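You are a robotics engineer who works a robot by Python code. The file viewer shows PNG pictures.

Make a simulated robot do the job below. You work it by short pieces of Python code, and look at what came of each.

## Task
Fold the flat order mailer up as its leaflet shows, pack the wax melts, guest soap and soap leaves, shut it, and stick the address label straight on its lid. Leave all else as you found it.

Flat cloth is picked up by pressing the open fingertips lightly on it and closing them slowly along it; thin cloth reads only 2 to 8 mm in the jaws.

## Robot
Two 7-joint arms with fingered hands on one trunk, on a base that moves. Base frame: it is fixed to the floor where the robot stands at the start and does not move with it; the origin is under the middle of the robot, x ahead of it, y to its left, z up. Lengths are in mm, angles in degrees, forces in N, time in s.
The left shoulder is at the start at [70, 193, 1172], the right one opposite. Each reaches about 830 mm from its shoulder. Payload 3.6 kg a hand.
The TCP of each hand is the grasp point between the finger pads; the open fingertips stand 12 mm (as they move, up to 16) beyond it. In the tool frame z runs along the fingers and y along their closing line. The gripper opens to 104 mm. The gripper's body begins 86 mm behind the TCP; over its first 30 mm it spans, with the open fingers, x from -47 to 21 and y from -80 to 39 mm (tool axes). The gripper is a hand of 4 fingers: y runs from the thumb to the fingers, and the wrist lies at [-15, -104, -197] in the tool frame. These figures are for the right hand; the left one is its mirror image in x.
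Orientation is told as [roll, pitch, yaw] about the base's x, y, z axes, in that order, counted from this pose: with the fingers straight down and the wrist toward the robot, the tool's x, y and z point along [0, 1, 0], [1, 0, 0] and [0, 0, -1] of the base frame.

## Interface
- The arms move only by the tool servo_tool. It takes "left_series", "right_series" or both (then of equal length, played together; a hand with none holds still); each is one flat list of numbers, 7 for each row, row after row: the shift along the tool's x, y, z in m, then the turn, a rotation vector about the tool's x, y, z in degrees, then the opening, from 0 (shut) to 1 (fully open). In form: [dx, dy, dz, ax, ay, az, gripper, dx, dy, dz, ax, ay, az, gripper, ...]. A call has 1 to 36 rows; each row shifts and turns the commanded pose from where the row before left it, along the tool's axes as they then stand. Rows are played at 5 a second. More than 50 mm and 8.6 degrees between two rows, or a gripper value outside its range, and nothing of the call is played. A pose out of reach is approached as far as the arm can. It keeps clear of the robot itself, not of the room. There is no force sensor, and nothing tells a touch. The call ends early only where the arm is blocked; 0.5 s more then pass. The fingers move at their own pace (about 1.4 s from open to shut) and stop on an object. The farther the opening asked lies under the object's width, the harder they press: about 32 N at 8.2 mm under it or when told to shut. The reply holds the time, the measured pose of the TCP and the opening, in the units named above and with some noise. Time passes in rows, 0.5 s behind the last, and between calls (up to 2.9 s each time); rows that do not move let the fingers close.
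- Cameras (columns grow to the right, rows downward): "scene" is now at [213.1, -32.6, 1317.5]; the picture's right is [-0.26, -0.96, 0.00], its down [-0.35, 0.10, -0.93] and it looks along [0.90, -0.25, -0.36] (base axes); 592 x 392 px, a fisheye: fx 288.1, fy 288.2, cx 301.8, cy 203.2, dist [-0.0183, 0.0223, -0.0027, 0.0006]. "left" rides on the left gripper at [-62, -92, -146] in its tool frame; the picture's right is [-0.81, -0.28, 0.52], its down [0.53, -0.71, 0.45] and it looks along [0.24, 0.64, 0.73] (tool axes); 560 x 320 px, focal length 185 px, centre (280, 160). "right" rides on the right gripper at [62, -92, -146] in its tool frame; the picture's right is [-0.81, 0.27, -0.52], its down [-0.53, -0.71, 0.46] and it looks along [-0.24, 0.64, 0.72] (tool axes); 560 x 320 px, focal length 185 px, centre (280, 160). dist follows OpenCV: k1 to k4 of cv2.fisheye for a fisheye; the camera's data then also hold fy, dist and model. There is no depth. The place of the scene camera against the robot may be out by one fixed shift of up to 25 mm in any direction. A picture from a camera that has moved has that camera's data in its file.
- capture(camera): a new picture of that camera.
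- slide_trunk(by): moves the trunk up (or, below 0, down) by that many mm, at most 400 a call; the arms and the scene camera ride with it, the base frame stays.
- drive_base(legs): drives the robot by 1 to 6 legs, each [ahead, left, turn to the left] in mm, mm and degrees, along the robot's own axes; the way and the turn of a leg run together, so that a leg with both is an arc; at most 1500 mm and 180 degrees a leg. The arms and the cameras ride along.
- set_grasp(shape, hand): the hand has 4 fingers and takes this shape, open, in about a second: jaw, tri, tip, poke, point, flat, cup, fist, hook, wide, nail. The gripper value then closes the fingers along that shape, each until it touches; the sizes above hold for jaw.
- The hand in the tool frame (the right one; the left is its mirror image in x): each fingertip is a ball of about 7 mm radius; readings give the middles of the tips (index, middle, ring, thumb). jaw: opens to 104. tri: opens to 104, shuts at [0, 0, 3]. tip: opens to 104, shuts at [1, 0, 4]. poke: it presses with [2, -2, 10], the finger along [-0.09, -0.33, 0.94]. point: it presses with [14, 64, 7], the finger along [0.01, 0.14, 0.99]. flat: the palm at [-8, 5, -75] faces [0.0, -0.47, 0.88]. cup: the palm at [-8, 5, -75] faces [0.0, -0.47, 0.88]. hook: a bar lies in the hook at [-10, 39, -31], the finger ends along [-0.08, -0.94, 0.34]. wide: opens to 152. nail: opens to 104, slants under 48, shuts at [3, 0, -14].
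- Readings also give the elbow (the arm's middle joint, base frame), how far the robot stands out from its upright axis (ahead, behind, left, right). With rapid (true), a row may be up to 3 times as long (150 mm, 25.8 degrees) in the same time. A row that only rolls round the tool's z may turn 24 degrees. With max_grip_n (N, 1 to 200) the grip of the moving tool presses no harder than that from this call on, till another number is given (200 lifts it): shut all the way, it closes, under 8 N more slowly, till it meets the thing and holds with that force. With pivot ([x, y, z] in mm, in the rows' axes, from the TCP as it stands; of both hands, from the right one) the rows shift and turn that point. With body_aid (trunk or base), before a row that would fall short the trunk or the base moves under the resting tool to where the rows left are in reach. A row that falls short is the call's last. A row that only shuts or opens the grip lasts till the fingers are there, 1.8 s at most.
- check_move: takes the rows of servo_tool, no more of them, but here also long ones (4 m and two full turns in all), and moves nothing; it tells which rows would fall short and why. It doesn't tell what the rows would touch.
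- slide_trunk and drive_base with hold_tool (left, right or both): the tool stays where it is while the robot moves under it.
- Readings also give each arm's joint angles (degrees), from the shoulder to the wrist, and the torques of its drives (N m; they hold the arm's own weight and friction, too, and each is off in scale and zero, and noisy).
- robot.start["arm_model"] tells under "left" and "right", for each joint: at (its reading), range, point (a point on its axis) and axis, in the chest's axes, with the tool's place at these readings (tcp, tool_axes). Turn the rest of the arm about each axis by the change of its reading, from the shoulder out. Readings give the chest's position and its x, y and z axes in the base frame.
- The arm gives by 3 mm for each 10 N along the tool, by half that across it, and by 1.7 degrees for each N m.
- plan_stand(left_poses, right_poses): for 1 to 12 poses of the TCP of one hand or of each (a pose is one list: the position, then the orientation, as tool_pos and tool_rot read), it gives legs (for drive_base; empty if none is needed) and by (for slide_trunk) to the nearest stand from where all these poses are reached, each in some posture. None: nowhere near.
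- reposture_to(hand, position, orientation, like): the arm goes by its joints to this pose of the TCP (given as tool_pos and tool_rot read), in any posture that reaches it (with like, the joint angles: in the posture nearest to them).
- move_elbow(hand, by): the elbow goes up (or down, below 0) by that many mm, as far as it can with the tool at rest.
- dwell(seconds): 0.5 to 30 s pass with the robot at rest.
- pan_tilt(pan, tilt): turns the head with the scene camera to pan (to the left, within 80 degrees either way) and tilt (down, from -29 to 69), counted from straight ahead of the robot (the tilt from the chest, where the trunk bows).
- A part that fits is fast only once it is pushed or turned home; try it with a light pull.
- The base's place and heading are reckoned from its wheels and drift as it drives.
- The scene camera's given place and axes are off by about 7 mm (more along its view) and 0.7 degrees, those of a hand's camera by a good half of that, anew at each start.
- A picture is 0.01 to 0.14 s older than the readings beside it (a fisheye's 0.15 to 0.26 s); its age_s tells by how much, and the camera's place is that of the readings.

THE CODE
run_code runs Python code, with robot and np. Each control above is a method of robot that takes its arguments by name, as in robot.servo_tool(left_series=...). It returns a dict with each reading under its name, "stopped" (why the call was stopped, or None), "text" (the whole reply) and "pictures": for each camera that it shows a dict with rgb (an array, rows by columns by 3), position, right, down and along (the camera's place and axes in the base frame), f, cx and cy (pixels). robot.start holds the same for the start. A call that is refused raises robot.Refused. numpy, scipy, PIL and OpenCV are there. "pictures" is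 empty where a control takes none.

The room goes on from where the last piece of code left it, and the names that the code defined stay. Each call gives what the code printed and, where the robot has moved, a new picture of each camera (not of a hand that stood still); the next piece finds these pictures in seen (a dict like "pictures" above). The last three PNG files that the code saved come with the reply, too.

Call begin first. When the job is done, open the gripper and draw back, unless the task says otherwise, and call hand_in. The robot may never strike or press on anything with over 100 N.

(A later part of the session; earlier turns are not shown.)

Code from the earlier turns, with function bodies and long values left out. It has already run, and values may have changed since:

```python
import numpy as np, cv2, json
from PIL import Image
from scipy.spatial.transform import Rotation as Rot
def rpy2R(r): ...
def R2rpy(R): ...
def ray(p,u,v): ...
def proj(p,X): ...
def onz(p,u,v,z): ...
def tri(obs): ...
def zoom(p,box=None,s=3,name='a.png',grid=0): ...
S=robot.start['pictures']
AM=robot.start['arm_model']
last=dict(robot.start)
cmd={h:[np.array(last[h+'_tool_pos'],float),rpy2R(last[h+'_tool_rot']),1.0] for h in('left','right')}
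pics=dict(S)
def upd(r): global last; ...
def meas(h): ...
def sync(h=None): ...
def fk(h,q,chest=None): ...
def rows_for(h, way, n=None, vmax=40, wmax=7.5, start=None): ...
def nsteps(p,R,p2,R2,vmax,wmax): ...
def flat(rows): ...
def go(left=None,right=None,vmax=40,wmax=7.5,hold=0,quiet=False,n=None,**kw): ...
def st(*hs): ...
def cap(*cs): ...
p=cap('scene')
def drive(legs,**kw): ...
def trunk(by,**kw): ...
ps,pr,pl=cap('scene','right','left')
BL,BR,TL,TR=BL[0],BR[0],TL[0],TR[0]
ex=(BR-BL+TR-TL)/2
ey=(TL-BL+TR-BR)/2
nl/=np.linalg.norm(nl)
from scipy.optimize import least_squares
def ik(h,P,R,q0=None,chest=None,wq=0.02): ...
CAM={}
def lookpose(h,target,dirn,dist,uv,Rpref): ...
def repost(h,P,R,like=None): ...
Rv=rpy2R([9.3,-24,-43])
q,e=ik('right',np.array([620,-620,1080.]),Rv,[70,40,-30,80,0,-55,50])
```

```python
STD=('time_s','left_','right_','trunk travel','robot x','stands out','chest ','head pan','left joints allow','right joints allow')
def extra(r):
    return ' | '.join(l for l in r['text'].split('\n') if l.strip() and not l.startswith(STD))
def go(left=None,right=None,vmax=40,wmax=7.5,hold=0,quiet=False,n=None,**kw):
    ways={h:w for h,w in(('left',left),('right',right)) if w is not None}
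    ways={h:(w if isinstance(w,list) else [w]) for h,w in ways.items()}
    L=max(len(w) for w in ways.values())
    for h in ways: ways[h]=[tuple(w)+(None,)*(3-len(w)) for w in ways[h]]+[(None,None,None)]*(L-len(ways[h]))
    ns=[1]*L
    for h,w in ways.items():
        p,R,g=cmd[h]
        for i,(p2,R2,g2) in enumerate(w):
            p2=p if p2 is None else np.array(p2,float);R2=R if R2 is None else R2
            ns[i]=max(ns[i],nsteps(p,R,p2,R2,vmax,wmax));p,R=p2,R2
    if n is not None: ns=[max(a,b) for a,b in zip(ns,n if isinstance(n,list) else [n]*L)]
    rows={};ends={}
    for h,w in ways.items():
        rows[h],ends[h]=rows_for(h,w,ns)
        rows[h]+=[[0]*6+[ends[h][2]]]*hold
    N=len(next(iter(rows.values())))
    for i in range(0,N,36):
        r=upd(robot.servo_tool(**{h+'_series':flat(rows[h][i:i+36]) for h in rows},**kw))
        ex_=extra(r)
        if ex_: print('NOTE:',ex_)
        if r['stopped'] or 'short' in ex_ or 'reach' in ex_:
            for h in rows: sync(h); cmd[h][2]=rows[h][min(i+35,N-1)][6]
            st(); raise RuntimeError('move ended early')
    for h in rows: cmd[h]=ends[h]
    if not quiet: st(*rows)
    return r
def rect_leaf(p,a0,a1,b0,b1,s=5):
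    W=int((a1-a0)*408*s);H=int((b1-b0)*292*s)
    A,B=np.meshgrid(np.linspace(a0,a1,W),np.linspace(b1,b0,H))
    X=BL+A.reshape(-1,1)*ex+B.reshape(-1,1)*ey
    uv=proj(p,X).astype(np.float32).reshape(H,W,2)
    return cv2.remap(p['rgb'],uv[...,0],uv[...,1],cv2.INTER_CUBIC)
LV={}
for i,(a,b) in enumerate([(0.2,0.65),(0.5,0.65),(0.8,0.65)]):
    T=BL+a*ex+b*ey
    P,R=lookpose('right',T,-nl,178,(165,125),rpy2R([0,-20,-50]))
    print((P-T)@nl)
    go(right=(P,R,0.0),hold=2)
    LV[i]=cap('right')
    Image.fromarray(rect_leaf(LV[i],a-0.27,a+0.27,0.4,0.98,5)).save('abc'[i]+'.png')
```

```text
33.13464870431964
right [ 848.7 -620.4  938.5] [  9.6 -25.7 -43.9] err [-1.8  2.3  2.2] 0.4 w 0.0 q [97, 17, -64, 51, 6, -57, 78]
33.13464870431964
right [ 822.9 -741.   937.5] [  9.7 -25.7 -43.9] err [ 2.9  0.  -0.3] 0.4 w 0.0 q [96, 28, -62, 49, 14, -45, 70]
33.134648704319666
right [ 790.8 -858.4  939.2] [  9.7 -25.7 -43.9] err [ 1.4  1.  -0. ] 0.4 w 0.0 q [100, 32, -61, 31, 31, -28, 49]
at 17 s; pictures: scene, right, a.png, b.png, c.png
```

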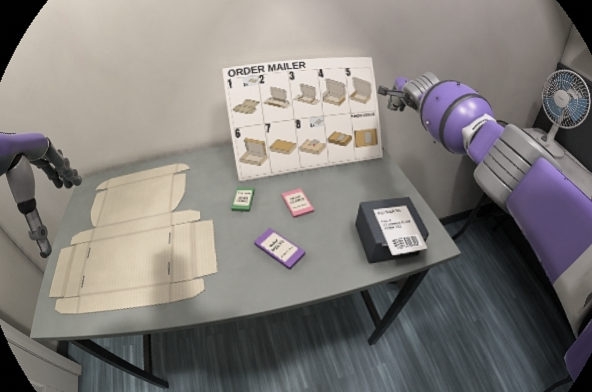

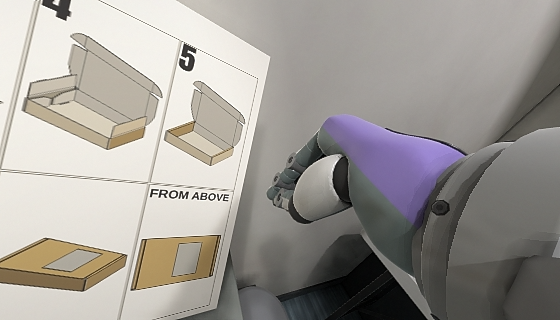

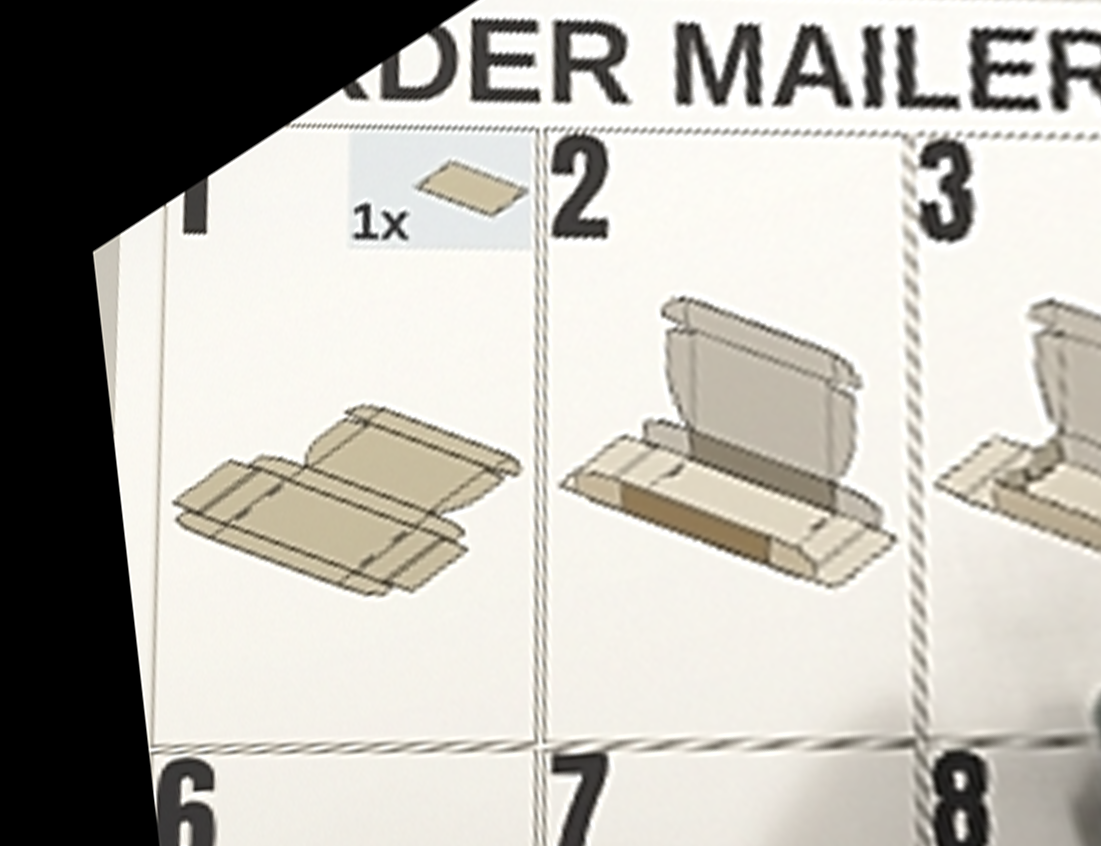

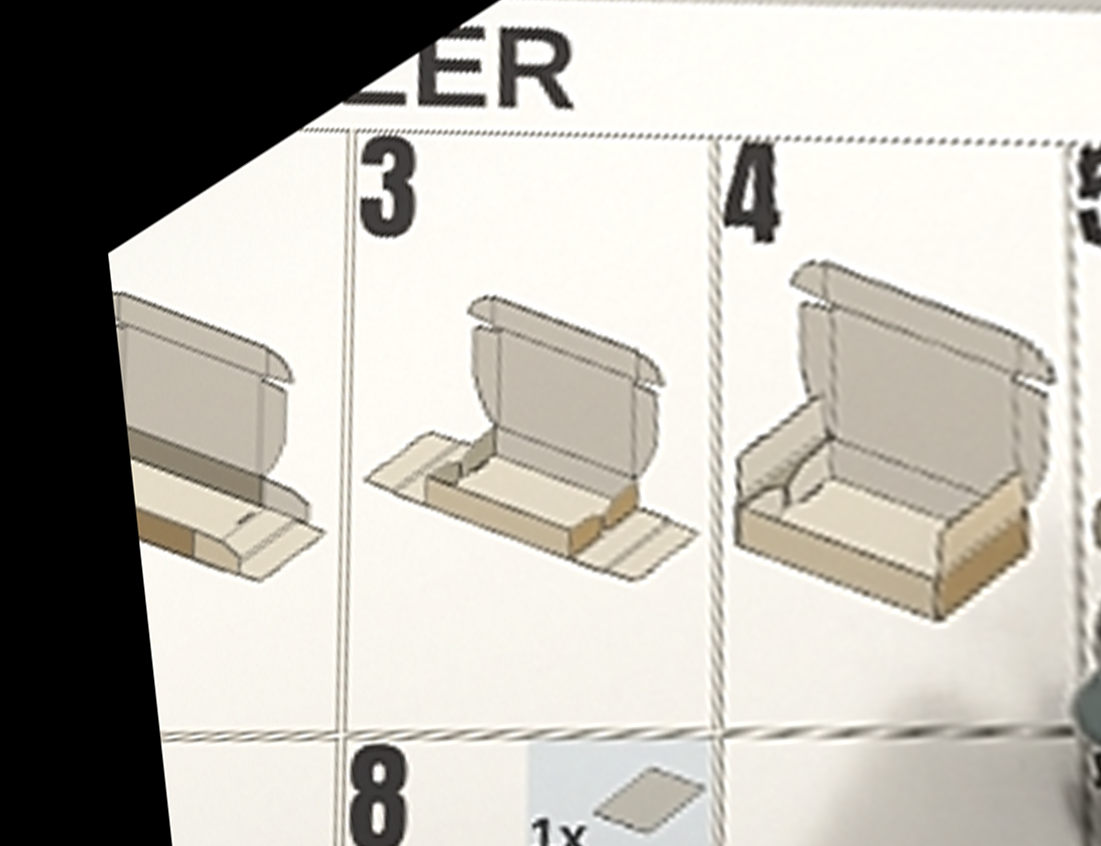

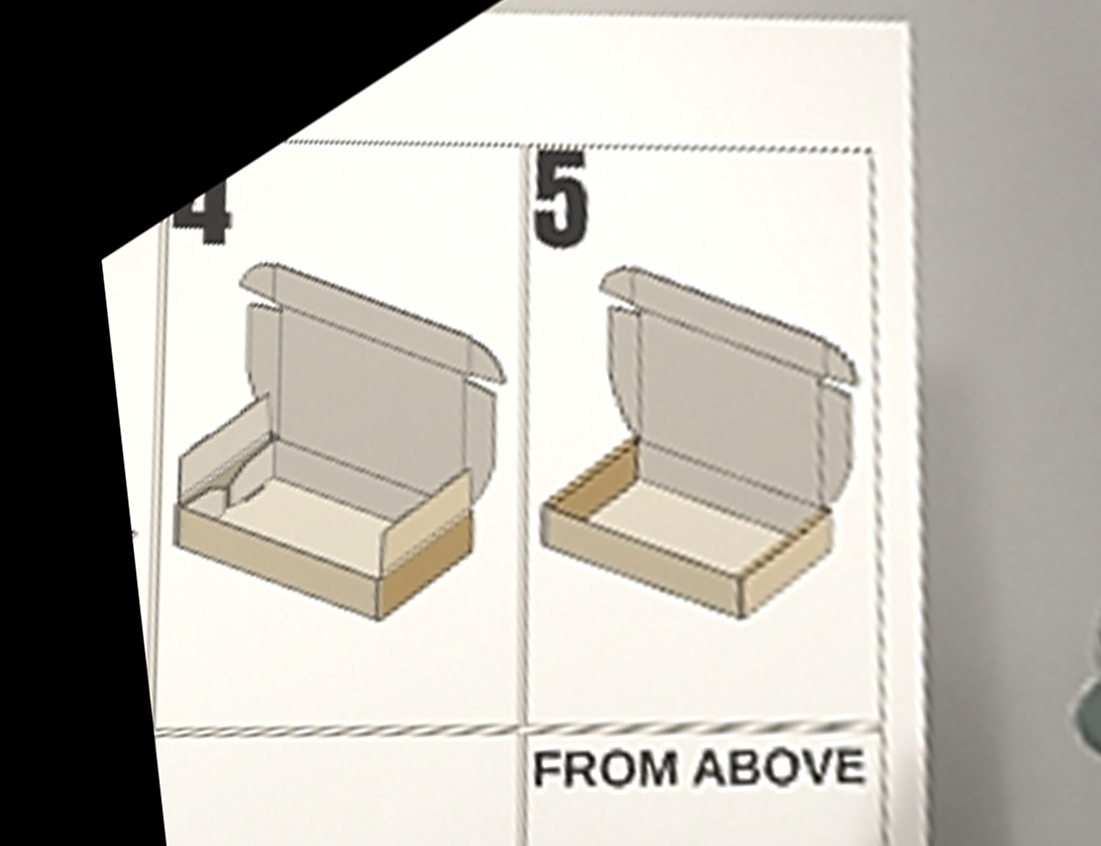

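```python
for i,(a,b) in enumerate([(0.82,0.33),(0.5,0.33),(0.22,0.33)]):
    T=BL+a*ex+b*ey
    P,R=lookpose('right',T,-nl+np.array([0,0,-0.05]),182,(165,135),rpy2R([0,-20,-50]))
    print(P,(P-T)@nl)
    P[2]=max(P[2],850)
    go(right=(P,R,0.0),hold=2)
    LV[3+i]=cap('right')
    Image.fromarray(rect_leaf(LV[3+i],a-0.24,a+0.24,0.0,0.52,6)).save('abc'[i]+'.png')
```

```text
[ 747.4 -856.6  863.7] 36.08821475979844
right [ 748.2 -856.2  865.5] [ 10.4 -25.7 -44.1] err [0.8 0.4 1.8] 0.5 w 0.0 q [86, 39, -58, 44, 18, -27, 65]
[ 780.  -730.4  862.1] 36.08821475979834
right [ 780.  -730.4  863.5] [ 10.3 -25.7 -44.1] err [ 0.  -0.   1.4] 0.6 w 0.0 q [84, 33, -59, 60, 3, -46, 80]
[ 808.5 -619.9  860.8] 36.08821475979832
right [ 807.9 -619.2  858.5] [ 10.7 -25.4 -44. ] err [-0.6  0.7 -2.3] 0.3 w 0.0 q [84, 21, -60, 60, -4, -56, 85]
at 21 s; pictures: scene, right, a.png, b.png, c.png
```

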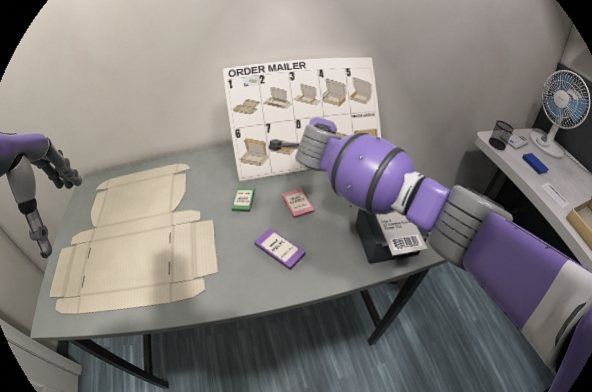

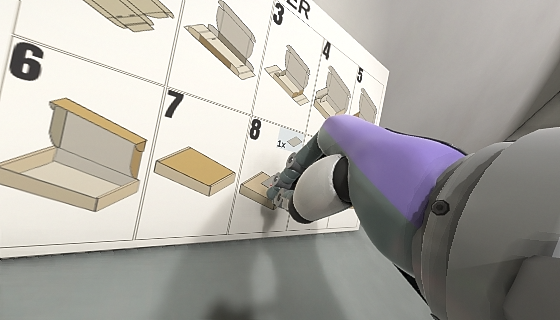

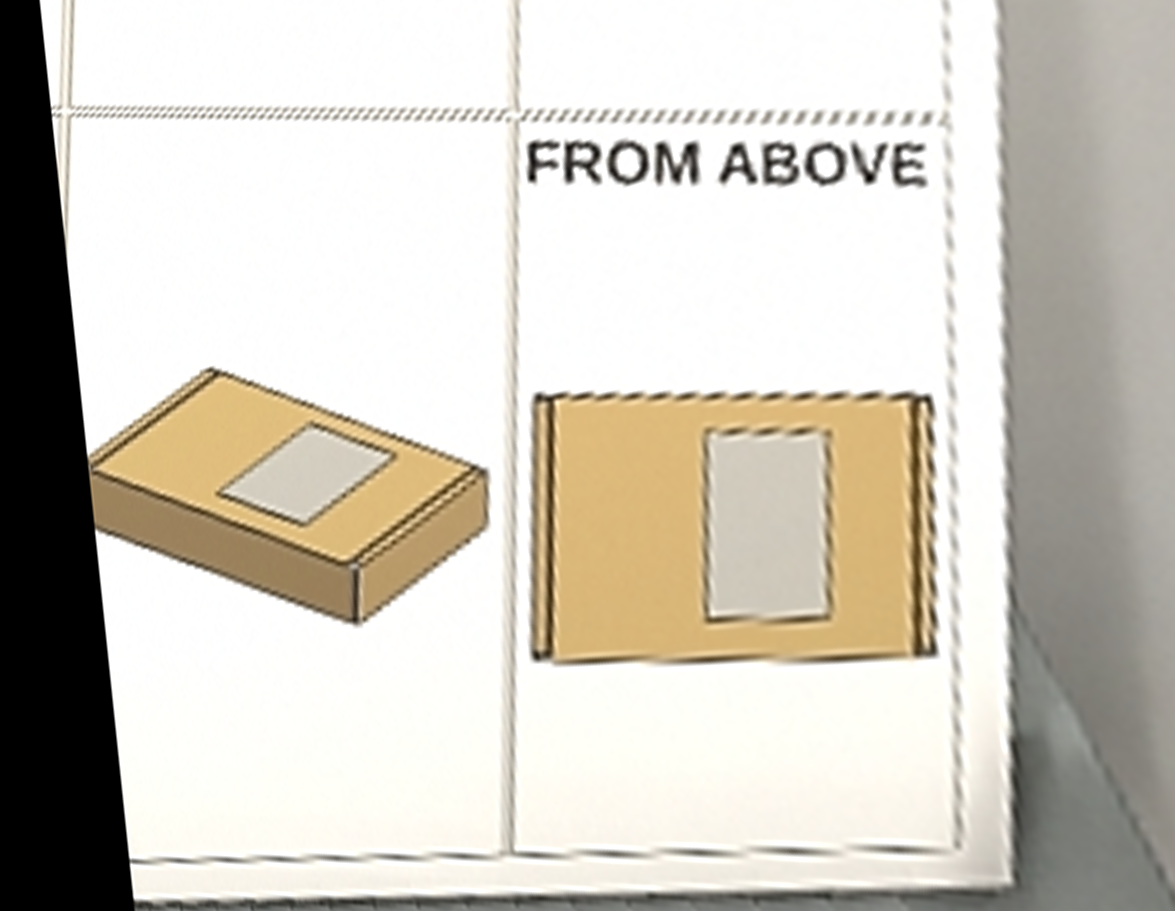

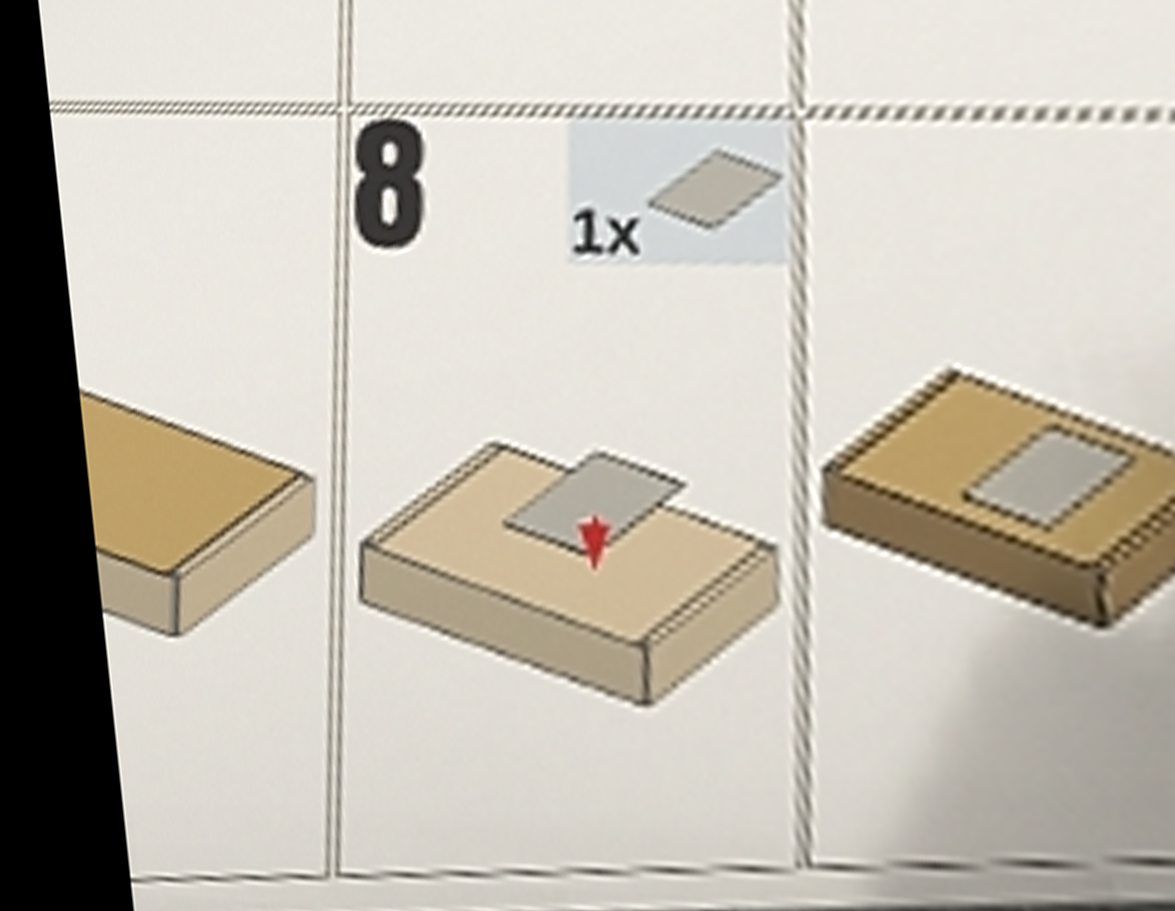

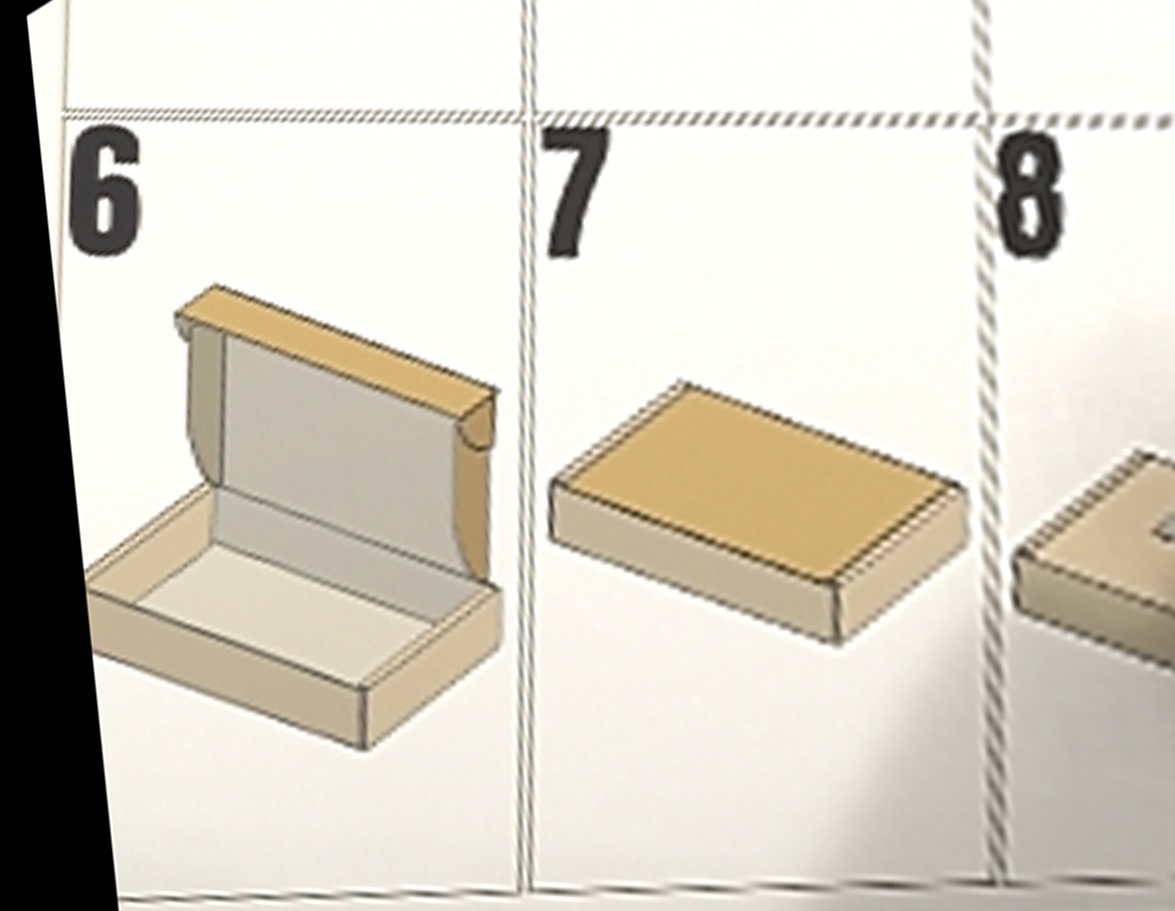

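```python
go(right=([700,-600,1000],None,0.0))
go(right=([560,-570,1060],rpy2R([0,-10,-13.4]),0.0))
ps=cap('scene')
r=drive([[0,270,0]])
r=drive([[40,0,0]])
upd(robot.pan_tilt(pan=0,tilt=50)); st()
```

```text
right [ 700.9 -597.8  999.8] [ 10.7 -25.6 -43.9] err [ 0.9  2.2 -0.2] 0.5 w 0.0 q [85, 38, -54, 106, 7, -87, 78]
right [ 558.8 -567.6 1060.1] [  0.  -10.2 -13.3] err [-1.2  2.4  0.1] 0.2 w 0.0 q [89, 56, -42, 130, 50, -94, 55]
base [173.9, 9.7, -13.3] [545.0, 260.0, 550.0, 516.0]
base [214.3, -5.8, -13.2] [547.0, 260.0, 551.0, 516.0]
left [ 684.7  121.8 1077.9] [  0.    0.  -13.5] err [-2.1  0.1 -1.3] 0.1 w 103.8 q [106, 71, -53, 136, 73, -94, 59]
right [ 659.7 -318.2 1059.5] [  0.  -10.1 -13.3] err [-2.1  0.4 -0.3] 0.2 w 0.0 q [89, 56, -42, 130, 50, -94, 55]
at 29 s; pictures: scene, right, left
```

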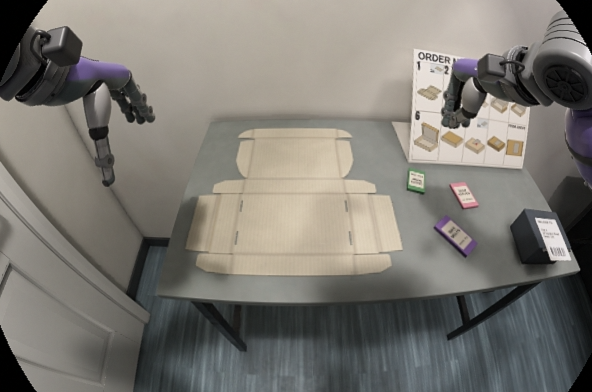

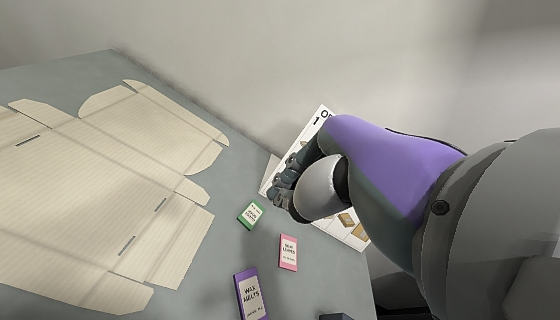

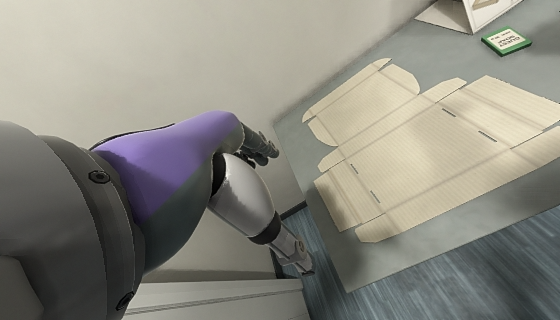

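```python
ps,pr,pl=cap('scene','right','left')
FR={'o':np.array([740.,-110,0]),'yaw':-13.4}
def Rz(d): return Rot.from_euler('z',d,degrees=True).as_matrix()
def Rx(d): return Rot.from_euler('x',d,degrees=True).as_matrix()
def Ry(d): return Rot.from_euler('y',d,degrees=True).as_matrix()
def W(*a):
    v=np.array(a[0] if len(a)==1 else a,float); return v@Rz(FR['yaw']).T+FR['o']
def toW(P): return (np.array(P,float)-FR['o'])@Rz(FR['yaw'])
def RW(r,p,y): return Rz(FR['yaw'])@rpy2R([r,p,y])
def top(p,z,box=(-200,380,-280,280),s=2,grid=50,name=None):
    a0,a1,l0,l1=box; H=int((a1-a0)*s);Wd=int((l1-l0)*s)
    Lg,Ag=np.meshgrid(l1-(np.arange(Wd)+.5)/s,a1-(np.arange(H)+.5)/s)
    X=W(np.stack([Ag.ravel(),Lg.ravel(),np.full(Ag.size,float(z))],1))
    uv=np.nan_to_num(proj(p,X),nan=-10).astype(np.float32).reshape(H,Wd,2)
    o=cv2.remap(np.ascontiguousarray(p['rgb']),uv[...,0],uv[...,1],cv2.INTER_CUBIC)
    if grid:
        for l in range(int(np.ceil(l0/grid))*grid,int(l1)+1,grid):
            X_=int((l1-l)*s); cv2.line(o,(X_,0),(X_,8),(255,0,0),1); cv2.putText(o,str(l),(X_-12,20),0,0.4,(255,0,0),1)
            for a in range(int(np.ceil(a0/grid))*grid,int(a1)+1,grid): cv2.circle(o,(X_,int((a1-a)*s)),1,(255,0,0),-1)
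        for a in range(int(np.ceil(a0/grid))*grid,int(a1)+1,grid):
            Y=int((a1-a)*s); cv2.line(o,(0,Y),(8,Y),(255,0,0),1); cv2.putText(o,str(a),(10,Y+4),0,0.4,(255,0,0),1)
    if name: Image.fromarray(o).save(name)
    return o
top(ps,790,s=1.6,name='a.png');top(pr,790,s=1.6,name='b.png');top(pl,790,s=1.6,name='c.png')
```

```text
at 29 s; pictures: a.png, b.png, c.png
```

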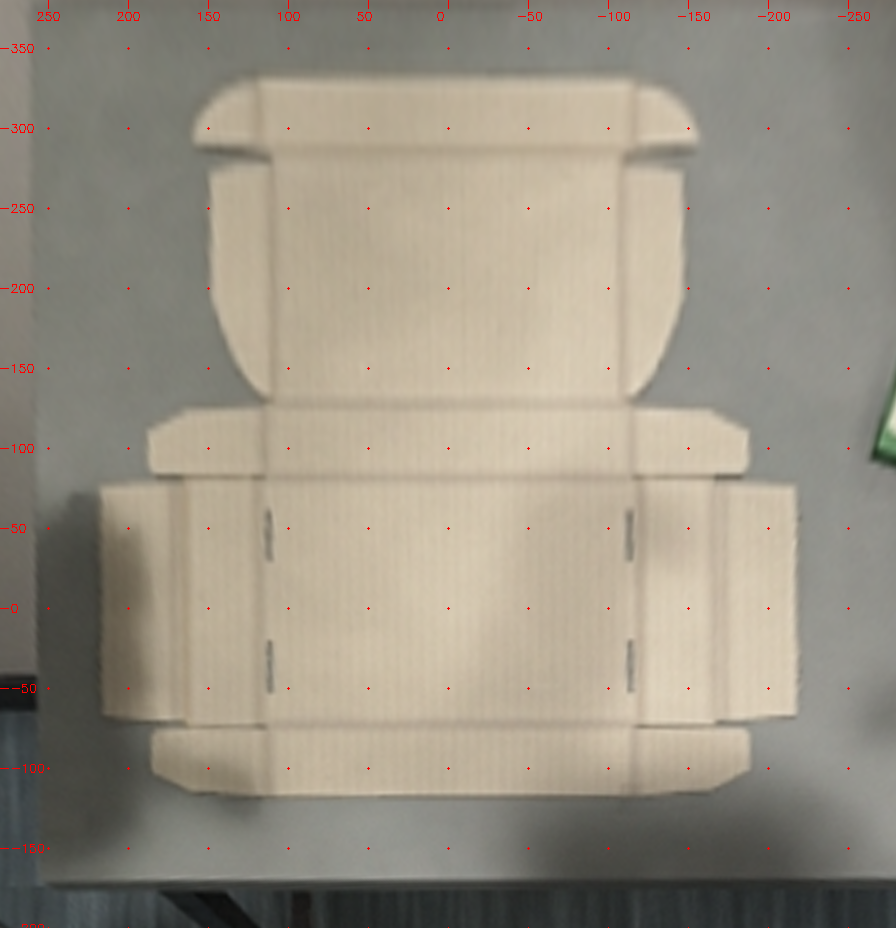

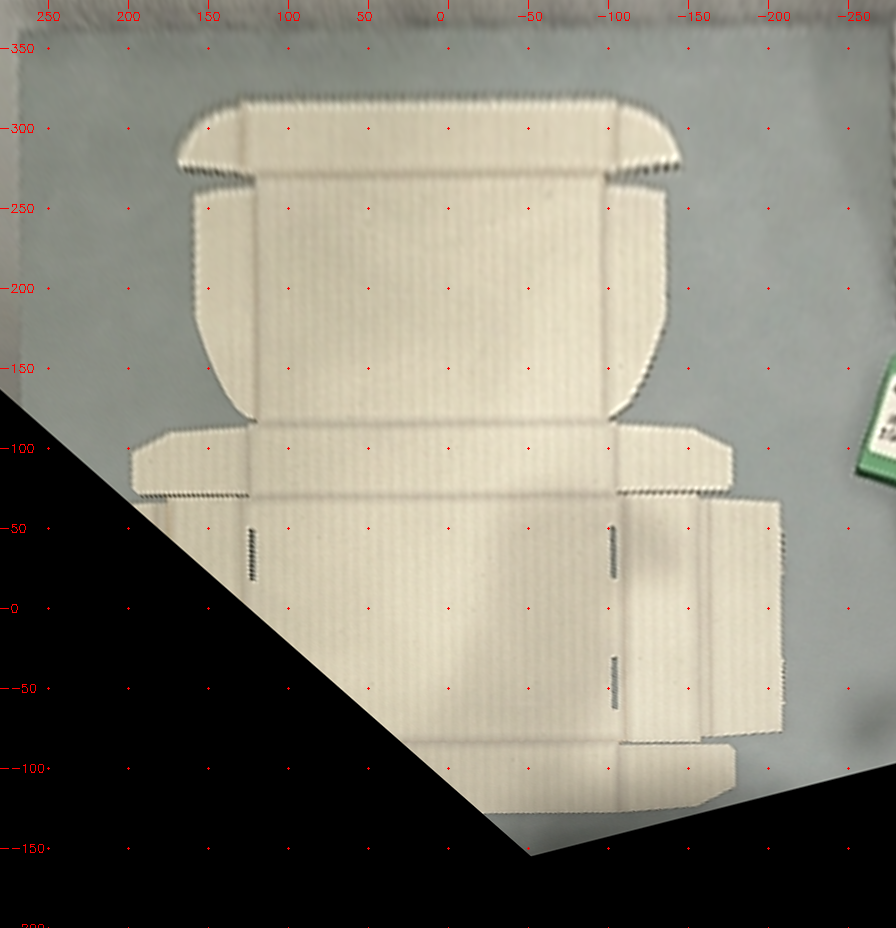

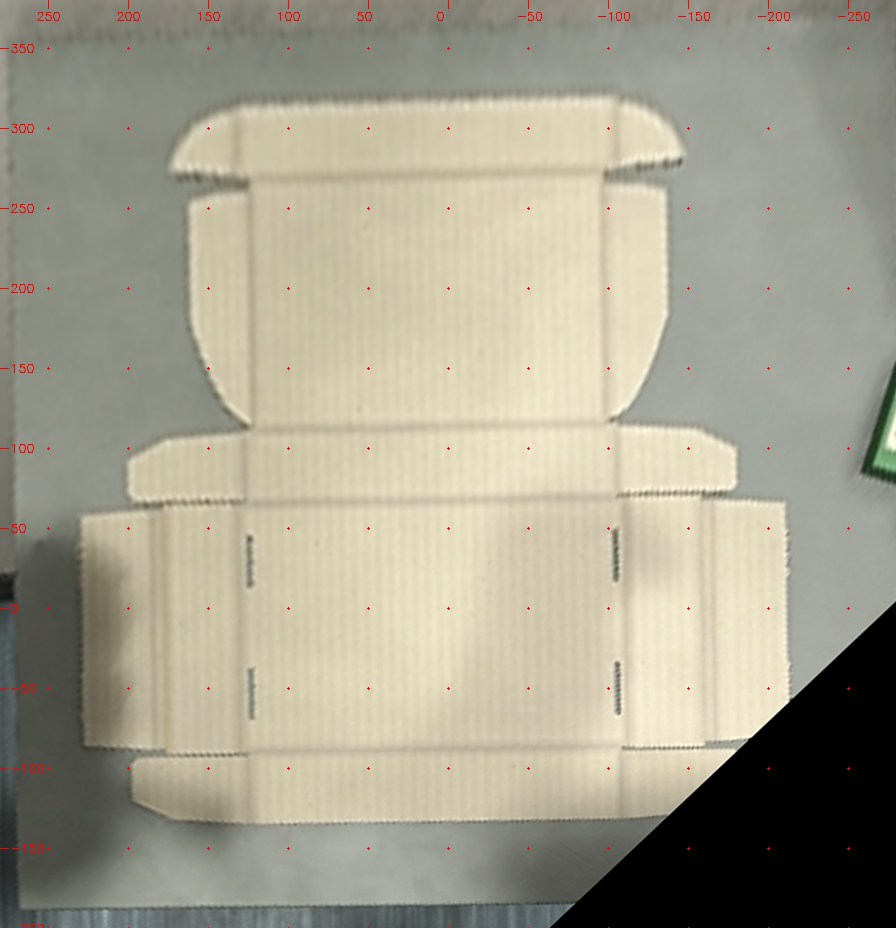

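```python
FR['o']=W(-8,10,0); 
CV=[]
def grab(c,tag=None):
    p=dict(cap(c)); p['cam']=c
    if c!='scene': p['tool']=meas(c)
    CV.append(p); return p
grab('scene');grab('right');grab('left')
posesR=[((-20,-200,900),(0,0,0)),((-20,-170,880),(0,10,35)),((80,-200,900),(0,-10,10)),((-40,-120,900),(-20,15,50)),((200,-170,900),(0,-15,0)),((0,-230,930),(15,0,-30))]
for P,o in posesR:
    print(ik('right',W(P),RW(*o)))
for P,o in posesR:
    print(ik('left',W(P[0],-P[1],P[2]),RW(-o[0],o[1],-o[2])))
```

```text
(array([ 75.3,  50.2, -53.6, 121.9,  36.6, -84.8,  57.9]), 0.003768696443073203)
(array([ 79.1,  45.2, -54.1, 108.2,  58.8, -77.5,  16.7]), 0.011075883596338251)
(array([ 77.8,  45.4, -53.5, 103.4,  35.6, -63.6,  40.9]), 0.00719925341052075)
(array([ 89. ,  36.9, -67.7, 117. ,  47.3, -88. ,  12. ]), 0.007928932429505774)
(array([ 88.4,  25.9, -58.2,  72. ,  25.1, -56.7,  45.1]), 0.01381174519958065)
(array([ 71.6,  50.7, -44.8, 122.5,  33.2, -91.7,  85.2]), 0.007252378306561384)
(array([ 85.9,  64. , -66.9, 121. ,  44.3, -70.7,  58.9]), 0.007901342619101151)
(array([ 88.2,  57.1, -66.5, 107.1,  69. , -66.2,  12.3]), 0.013842309272528528)
(array([ 86.6,  56.5, -66. , 101.6,  44.3, -52. ,  41.4]), 0.010183844375540917)
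(array([ 96.9,  49.5, -76.9, 119.7,  53.9, -77.2,  10.9]), 0.008739552316854476)
(array([ 94.5,  35.4, -69.8,  72.2,  35. , -48.8,  47.1]), 0.014547788594547084)
(array([ 84.4,  66.4, -61.5, 120.7,  42.5, -75.8,  88.7]), 0.011411046770286022)
at 29 s; pictures: none, as the robot has not moved
```

```python
for P,o in posesR:
    go(right=(W(P),RW(*o),0.0),left=(W(P[0],-P[1],P[2]),RW(-o[0],o[1],-o[2]),0.0),hold=4)
    grab('right');grab('left')
go(right=(W(-100,-260,980),RW(0,0,0),0.0),left=(W(-100,260,980),RW(0,0,0),0.0),hold=3)
grab('right');grab('left');grab('scene')
for pa,ti in[(-20,45),(15,60),(0,35),(0,50)]:
    upd(robot.pan_tilt(pan=pa,tilt=ti)); upd(robot.dwell(seconds=0.6)); grab('scene')
def sheet(ims,name,cols=2):
    ims=[i['rgb'] if isinstance(i,dict) else i for i in ims]
    h=max(i.shape[0] for i in ims);w=max(i.shape[1] for i in ims);rows=(len(ims)+cols-1)//cols
    o=np.zeros((rows*h,cols*w,3),np.uint8)
    for k,i in enumerate(ims): o[k//cols*h:k//cols*h+i.shape[0],k%cols*w:k%cols*w+i.shape[1]]=i
    Image.fromarray(o).save(name)
sheet([p for p in CV if p['cam']=='right'][1:7],'a.png')
```

```text
left [761.3 100.5 898.5] [  0.    0.1 -13.5] err [-0.1 -0.3 -1.5] 0.1 w 13.3 q [86, 64, -68, 121, 44, -70, 59]
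right [ 668.  -286.3  900.4] [ -0.1  -0.1 -13.3] err [-0.7  2.   0.4] 0.2 w 0.0 q [75, 50, -54, 122, 36, -85, 58]
left [753.8  72.1 877.8] [  0.2   9.9 -48.4] err [-0.7  0.5 -2.2] 0.2 w 0.0 q [90, 58, -70, 107, 69, -64, 13]
right [ 673.8 -259.   880.7] [-0.1  9.7 21.6] err [-1.9  0.2  0.7] 0.3 w 0.0 q [80, 46, -56, 109, 59, -76, 18]
left [856.3  76.9 899.3] [  0.3  -9.9 -23.3] err [-2.4 -0.7 -0.7] 0.3 w 0.0 q [86, 57, -66, 102, 44, -52, 42]
right [ 767.6 -308.5  901.4] [  0.1 -10.1  -3.5] err [1.6 3.  1.4] 0.2 w 0.0 q [77, 44, -52, 104, 35, -64, 40]
left [723.   27.6 899. ] [ 20.1  14.8 -63.2] err [-0.4  0.  -1. ] 0.3 w 0.0 q [97, 50, -78, 120, 54, -77, 12]
right [ 667.1 -205.2  901.1] [-20.   15.1  36.7] err [-0.7  0.7  1.1] 0.1 w 0.0 q [89, 37, -67, 117, 47, -88, 12]
left [968.4  20.7 900.7] [ -0.3 -15.1 -13.3] err [-0.1  0.1  0.7] 0.3 w 0.0 q [91, 34, -63, 72, 33, -51, 44]
right [ 888.5 -310.6  898. ] [ -0.1 -14.9 -13.4] err [-1.2 -0.5 -2. ] 0.1 w 0.0 q [86, 25, -53, 73, 23, -58, 42]
left [784.8 124.2 930.5] [-14.7   0.   16.6] err [-3.  -1.1  0.5] 0.3 w 0.0 q [76, 64, -52, 121, 41, -79, 86]
right [ 679.7 -319.2  926.1] [ 15.1   0.1 -43.2] err [-1.5  3.  -3.9] 0.2 w 0.0 q [65, 46, -37, 123, 29, -94, 80]
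left [693.2 176.5 978.8] [ -0.2   0.1 -13.4] err [-4.3 -1.2 -1.2] 0.2 w 0.0 q [77, 87, -47, 137, 61, -70, 54]
right [ 576.3 -328.3  981.4] [  0.    0.1 -13.2] err [-0.7 -0.1  1.4] 0.2 w 0.0 q [66, 66, -30, 140, 54, -91, 56]
at 52 s; pictures: scene, right, left, a.png
```

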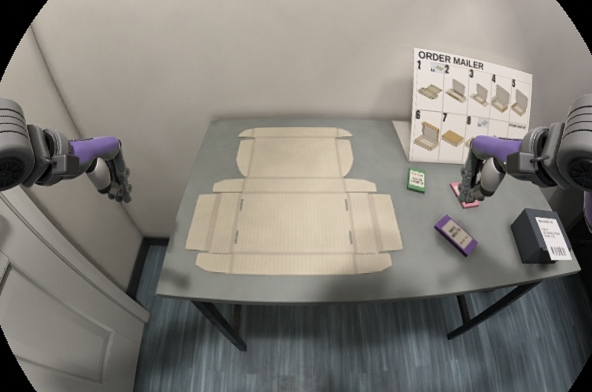

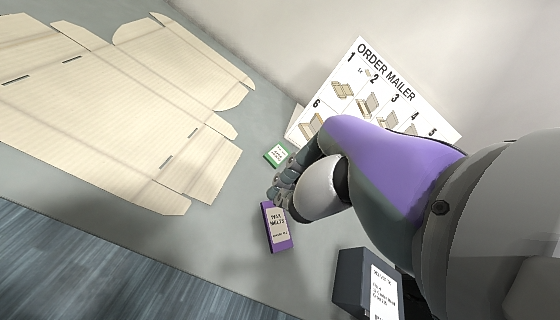

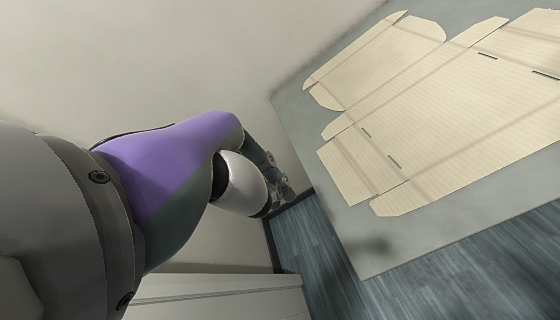

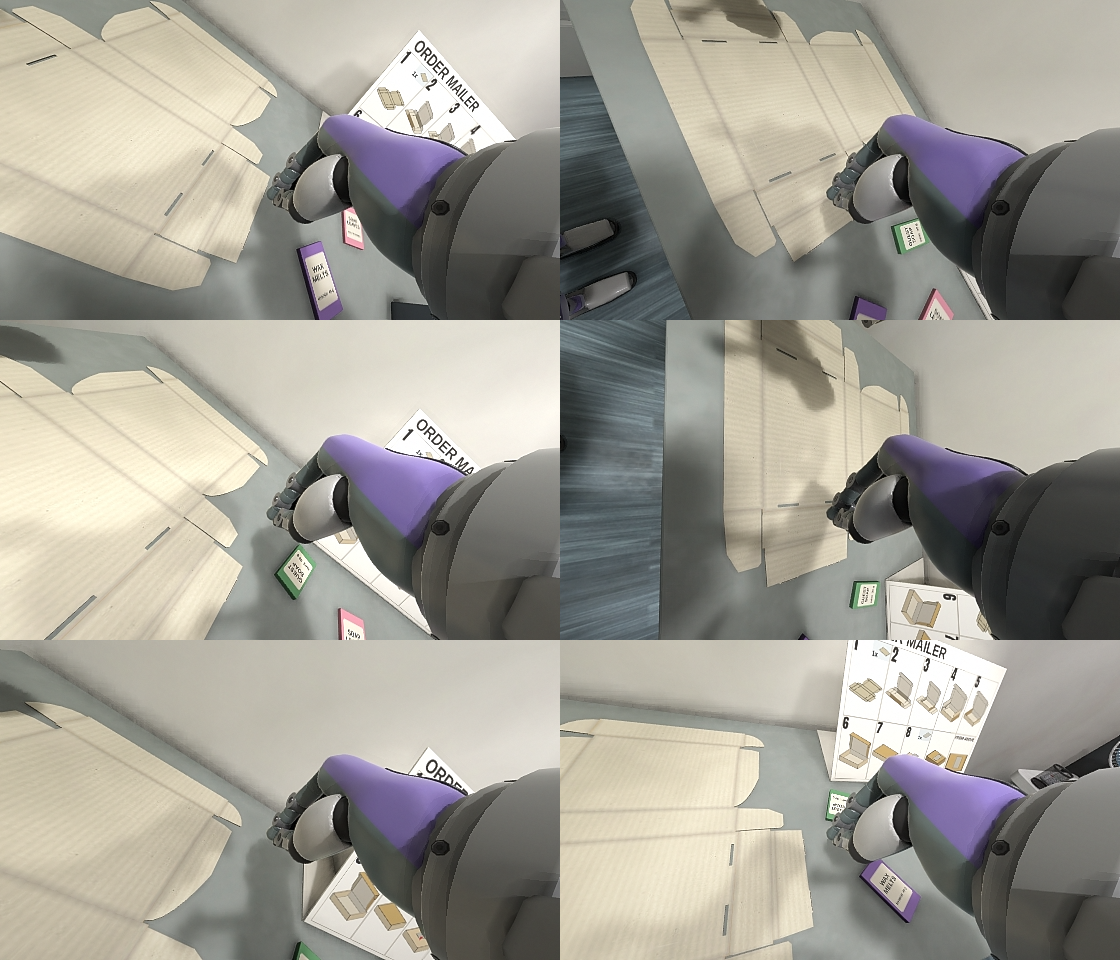

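```python
feats=[(42,113),(-40,113),(42,-113),(-40,-113),(74,218),(-74,218),(74,-218),(-74,-218),(92,188),(-92,188),(92,-188),(-92,-188),(-118,165),(-118,-165),(120,165),(120,-165),
       (126,113),(126,-113),(270,150),(270,-150),(283,158),(283,-158),(277,111),(277,-111),(78,118),(78,-118),(-78,118),(-78,-118)]
def patch(p,a,l,hw,z=790,s=3):
    o=top(p,z,(a-hw,a+hw,l-hw,l+hw),s,0).astype(np.float32)
    return o
def feat_img(o):
    g=o[...,0]*1.0+ (o[...,0]-o[...,2])*1.5
    return cv2.GaussianBlur(g,(0,0),2.0)
handmask={}
for h in('right','left'):
    m=np.zeros((320,560),np.uint8)
    poly=np.array([(260,200),(280,150),(325,108),(470,145),(560,118),(560,320),(410,320),(350,230),(285,235)])
    if h=='left': poly[:,0]=559-poly[:,0]
    cv2.fillPoly(m,[poly],1); handmask[h]=m
def visible(p,a,l,hw,z=790):
    X=W(np.array([[a+i*hw,l+j*hw,z] for i in(-1,0,1) for j in(-1,0,1)])); uv=proj(p,X); H,Wd=p['rgb'].shape[:2]
    if np.isnan(uv).any() or uv.min()<1 or uv[:,0].max()>Wd-2 or uv[:,1].max()>H-2: return 0
    if p['cam']!='scene' and handmask[p['cam']][uv[:,1].astype(int),uv[:,0].astype(int)].any(): return 0
    J=np.array([uv[7]-uv[1],uv[5]-uv[3]])/(2*hw); return np.linalg.svd(J)[1][1]
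def match(refp,p,a,l,hw,sr,z=790,off=(0,0)):
    T=feat_img(patch(refp,a,l,hw,z)); I=feat_img(patch(p,a+off[0],l+off[1],hw+sr,z))
    M=cv2.matchTemplate(I,T,cv2.TM_CCOEFF_NORMED); y,x=np.unravel_index(M.argmax(),M.shape)
    if min(x,y)==0 or max(x,y)==M.shape[0]-1: return None
    dx=(M[y,x-1]-M[y,x+1])/(2*(M[y,x-1]-2*M[y,x]+M[y,x+1]));dy=(M[y-1,x]-M[y+1,x])/(2*(M[y-1,x]-2*M[y,x]+M[y+1,x]))
    return a+off[0]-((y+dy)/3-sr),l+off[1]-((x+dx)/3-sr),M.max()
def collect(views,z=790,soff=(11,-10)):
    obs=[]
    for k,(a,l) in enumerate(feats):
        hw=22 if k<4 else 14
        vs=[visible(p,a,l,hw,z) for p in views]
        ref=int(np.argmax([v if p['cam']!='scene' else 0 for v,p in zip(vs,views)]))
        for i,p in enumerate(views):
            if vs[i]<0.2: continue
            m=match(views[ref],p,a,l,hw,8,z,soff if p['cam']=='scene' else (0,0))
            if m is None or m[2]<0.85: continue
            obs.append((k,i,proj(p,W(m[0],m[1],z))[0]))
    return obs
def corrected(p,c):
    q=dict(p); A=np.array([p['right'],p['down'],p['along']]).T
    q['position']=np.array(p['position'])+A@c[:3]+(c[6:9] if len(c)>6 else 0)
    A2=A@Rot.from_rotvec(np.radians(c[3:6])).as_matrix()
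    q['right'],q['down'],q['along']=A2.T
    return q
obs=collect(CV); print(len(obs))
def unpack(x): return {'right':x[0:6],'left':x[6:12],'scene':x[12:21]},x[21],x[22:].reshape(-1,2)
def res(x,obs,views):
    C,z,F=unpack(x); vs=[corrected(p,C[p['cam']]) for p in views]
    X=W(np.c_[F,np.full(len(F),z)]); pj=[proj(v,X) for v in vs]
    r=np.concatenate([pj[i][k]-uv for k,i,uv in obs])
    pri=np.r_[x[0:3]/4,x[3:6]/0.5,x[6:9]/4,x[9:12]/0.5,x[12:15]/7,x[15:18]/0.7,x[18:21]/15,(F-np.array(feats)).ravel()/30]*0.4
    return np.r_[r,pri]
x0=np.r_[np.zeros(21),790,np.array(feats,float).ravel()]
s=least_squares(res,x0,args=(obs,CV),loss='soft_l1',f_scale=0.5)
C,zb,F=unpack(s.x);print({k:np.round(v,2).tolist() for k,v in C.items()},zb)
r=s.fun[:2*len(obs)].reshape(-1,2)
for i,p in enumerate(CV):
    rr=np.array([r[j] for j,o in enumerate(obs) if o[1]==i]); print(i,p['cam'],len(rr),np.round(rr.mean(0),2).tolist(),round(float(np.sqrt((rr**2).mean())),2))
```

```text
300
{'right': [0.42, -3.07, -0.21, 0.2, -0.21, -0.6], 'left': [-0.3, -1.58, 3.09, -0.26, -0.56, 0.35], 'scene': [1.08, 1.77, -3.13, -0.52, -0.15, -0.75, -5.04, 16.88, 5.6]} 782.2349520960837
0 scene 24 [0.23, -0.06] 0.26
1 right 16 [-0.02, -0.2] 0.28
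2 left 22 [-0.31, -0.15] 0.3
3 right 13 [-0.23, 0.03] 0.29
4 left 15 [0.2, -0.3] 0.34
5 right 5 [0.9, 0.05] 0.67
6 left 13 [0.27, -0.15] 0.29
7 right 11 [0.47, 0.04] 0.41
8 left 12 [-0.39, 0.19] 0.41
9 right 7 [-0.41, -0.72] 0.89
10 left 6 [-0.44, 0.36] 0.48
11 right 5 [-0.3, -0.09] 0.36
12 left 5 [-0.37, -0.18] 0.43
13 right 11 [0.2, 0.19] 0.28
14 left 11 [0.36, 0.12] 0.31
15 right 19 [-0.15, 0.1] 0.18
16 left 20 [0.21, 0.32] 0.3
17 scene 18 [-0.05, -0.03] 0.18
18 scene 10 [-0.03, 0.01] 0.13
19 scene 23 [-0.02, -0.02] 0.14
20 scene 15 [-0.08, 0.0] 0.14
21 scene 19 [-0.09, 0.11] 0.18
at 52 s; pictures: none, as the robot has not moved
```

```python
CAL=C
def cap(*cs):
    out=[]
    for c in cs:
        r=upd(robot.capture(camera=c)); p=corrected(r['pictures'][c],CAL[c]); p['cam']=c
        if c!='scene': p['tool']=meas(c); p['tips']=np.array(last[c+'_fingertips'])
        pics[c]=p; out.append(p)
    return out[0] if len(cs)==1 else out
CVc=[corrected(p,CAL[p['cam']]) for p in CV]
def mosaic(views,z,box,s):
    a0,a1,l0,l1=box; H=int((a1-a0)*s);Wd=int((l1-l0)*s)
    Lg,Ag=np.meshgrid(l1-(np.arange(Wd)+.5)/s,a1-(np.arange(H)+.5)/s)
    X=W(np.stack([Ag.ravel(),Lg.ravel(),np.full(Ag.size,float(z))],1))
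    acc=np.zeros((H,Wd,3));ws=np.zeros((H,Wd))
    for p in views:
        if p['cam']=='scene': continue
        uv=np.nan_to_num(proj(p,X),nan=-10).astype(np.float32).reshape(H,Wd,2)
        o=cv2.remap(np.ascontiguousarray(p['rgb']),uv[...,0],uv[...,1],cv2.INTER_CUBIC).astype(float)
        m=cv2.remap(cv2.GaussianBlur(cv2.erode(np.pad(1-handmask[p['cam']][3:-3,3:-3],3),np.ones((9,9))).astype(np.float32),(0,0),2),uv[...,0],uv[...,1],cv2.INTER_LINEAR)
        gu=np.gradient(uv[...,0]);gv=np.gradient(uv[...,1]); J=np.abs(gu[0]*gv[1]-gu[1]*gv[0])*s*s
        w=m*np.clip(J,0,3)**2; acc+=o*w[...,None];ws+=w
    o=np.clip(acc/np.maximum(ws,1e-9)[...,None],0,255).astype(np.uint8)
    return o
def addgrid(o,box,s,grid):
    a0,a1,l0,l1=box
    for l in range(int(np.ceil(l0/grid))*grid,int(l1)+1,grid):
        X_=int((l1-l)*s); cv2.line(o,(X_,0),(X_,8),(255,0,0),1); cv2.putText(o,str(l),(X_-12,20),0,0.4,(255,0,0),1)
        for a in range(int(np.ceil(a0/grid))*grid,int(a1)+1,grid): cv2.circle(o,(X_,int((a1-a)*s)),1,(255,0,0),-1)
    for a in range(int(np.ceil(a0/grid))*grid,int(a1)+1,grid):
        Y=int((a1-a)*s); cv2.line(o,(0,Y),(8,Y),(255,0,0),1); cv2.putText(o,str(a),(10,Y+4),0,0.4,(255,0,0),1)
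    return o
box=(-190,380,-260,280);o=mosaic(CVc,782.2,box,2); Image.fromarray(addgrid(o,box,2,20)).save('a.png')
```

```text
at 52 s; pictures: a.png
```

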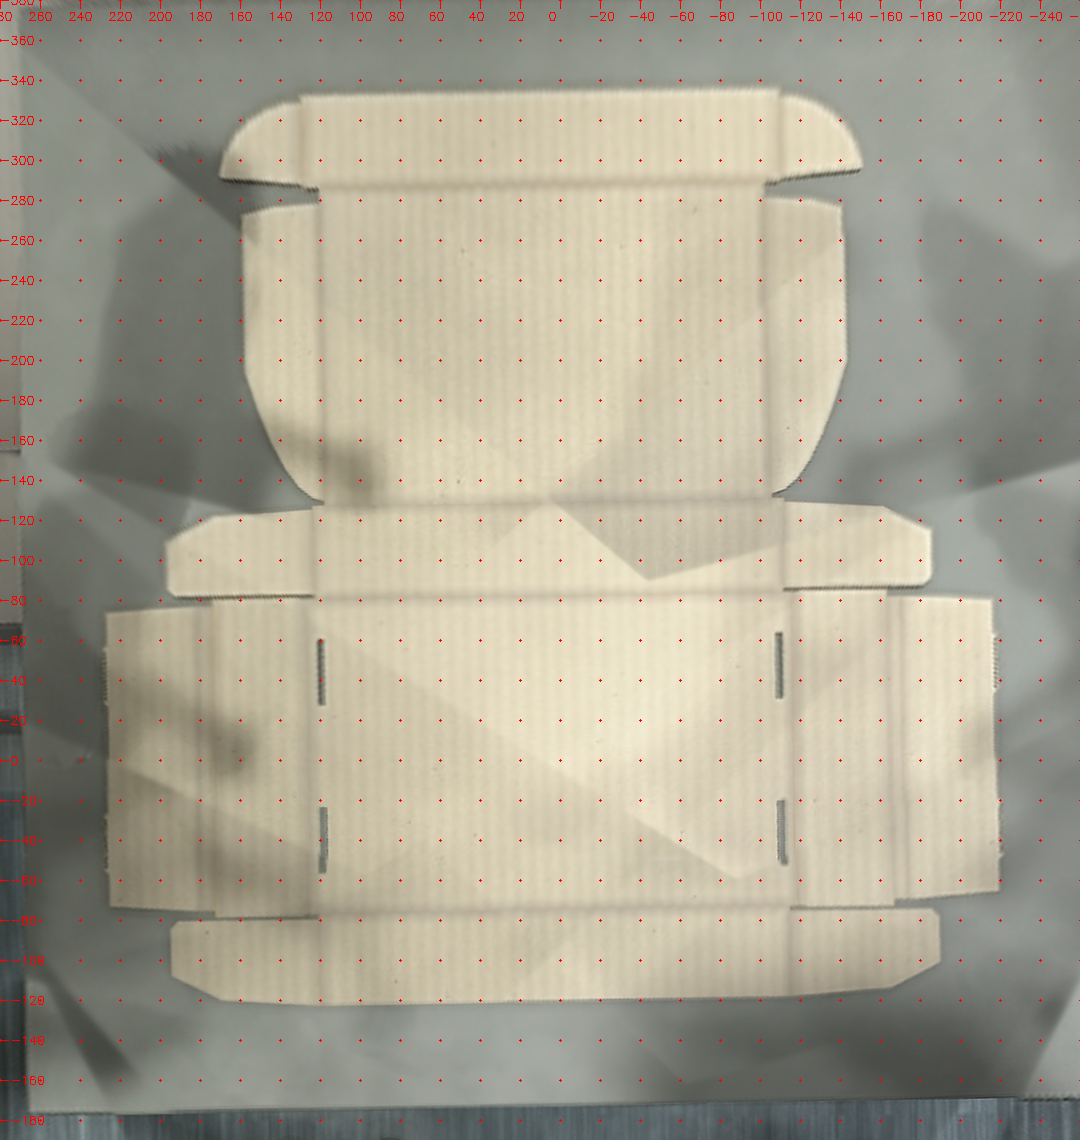

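```python
FR['o']=W(3.7,4.3,0); FR['yaw']=-12.4
box=(-130,135,-230,-90);o=mosaic(CVc,782.2,box,4); o1=addgrid(o,box,4,10)
box=(-130,135,90,230);o=mosaic(CVc,782.2,box,4); o2=addgrid(o,box,4,10)
Image.fromarray(np.hstack([o2,o1])).save('a.png')
box=(120,340,-170,-90);o=mosaic(CVc,782.2,box,4); o1=addgrid(o,box,4,10)
box=(120,340,90,170);o=mosaic(CVc,782.2,box,4); o2=addgrid(o,box,4,10)
Image.fromarray(np.hstack([o2,o1])).save('b.png')
print(FR)
```

```text
{'o': array([739.1, -95.1,   0. ]), 'yaw': -12.4}
at 52 s; pictures: a.png, b.png
```

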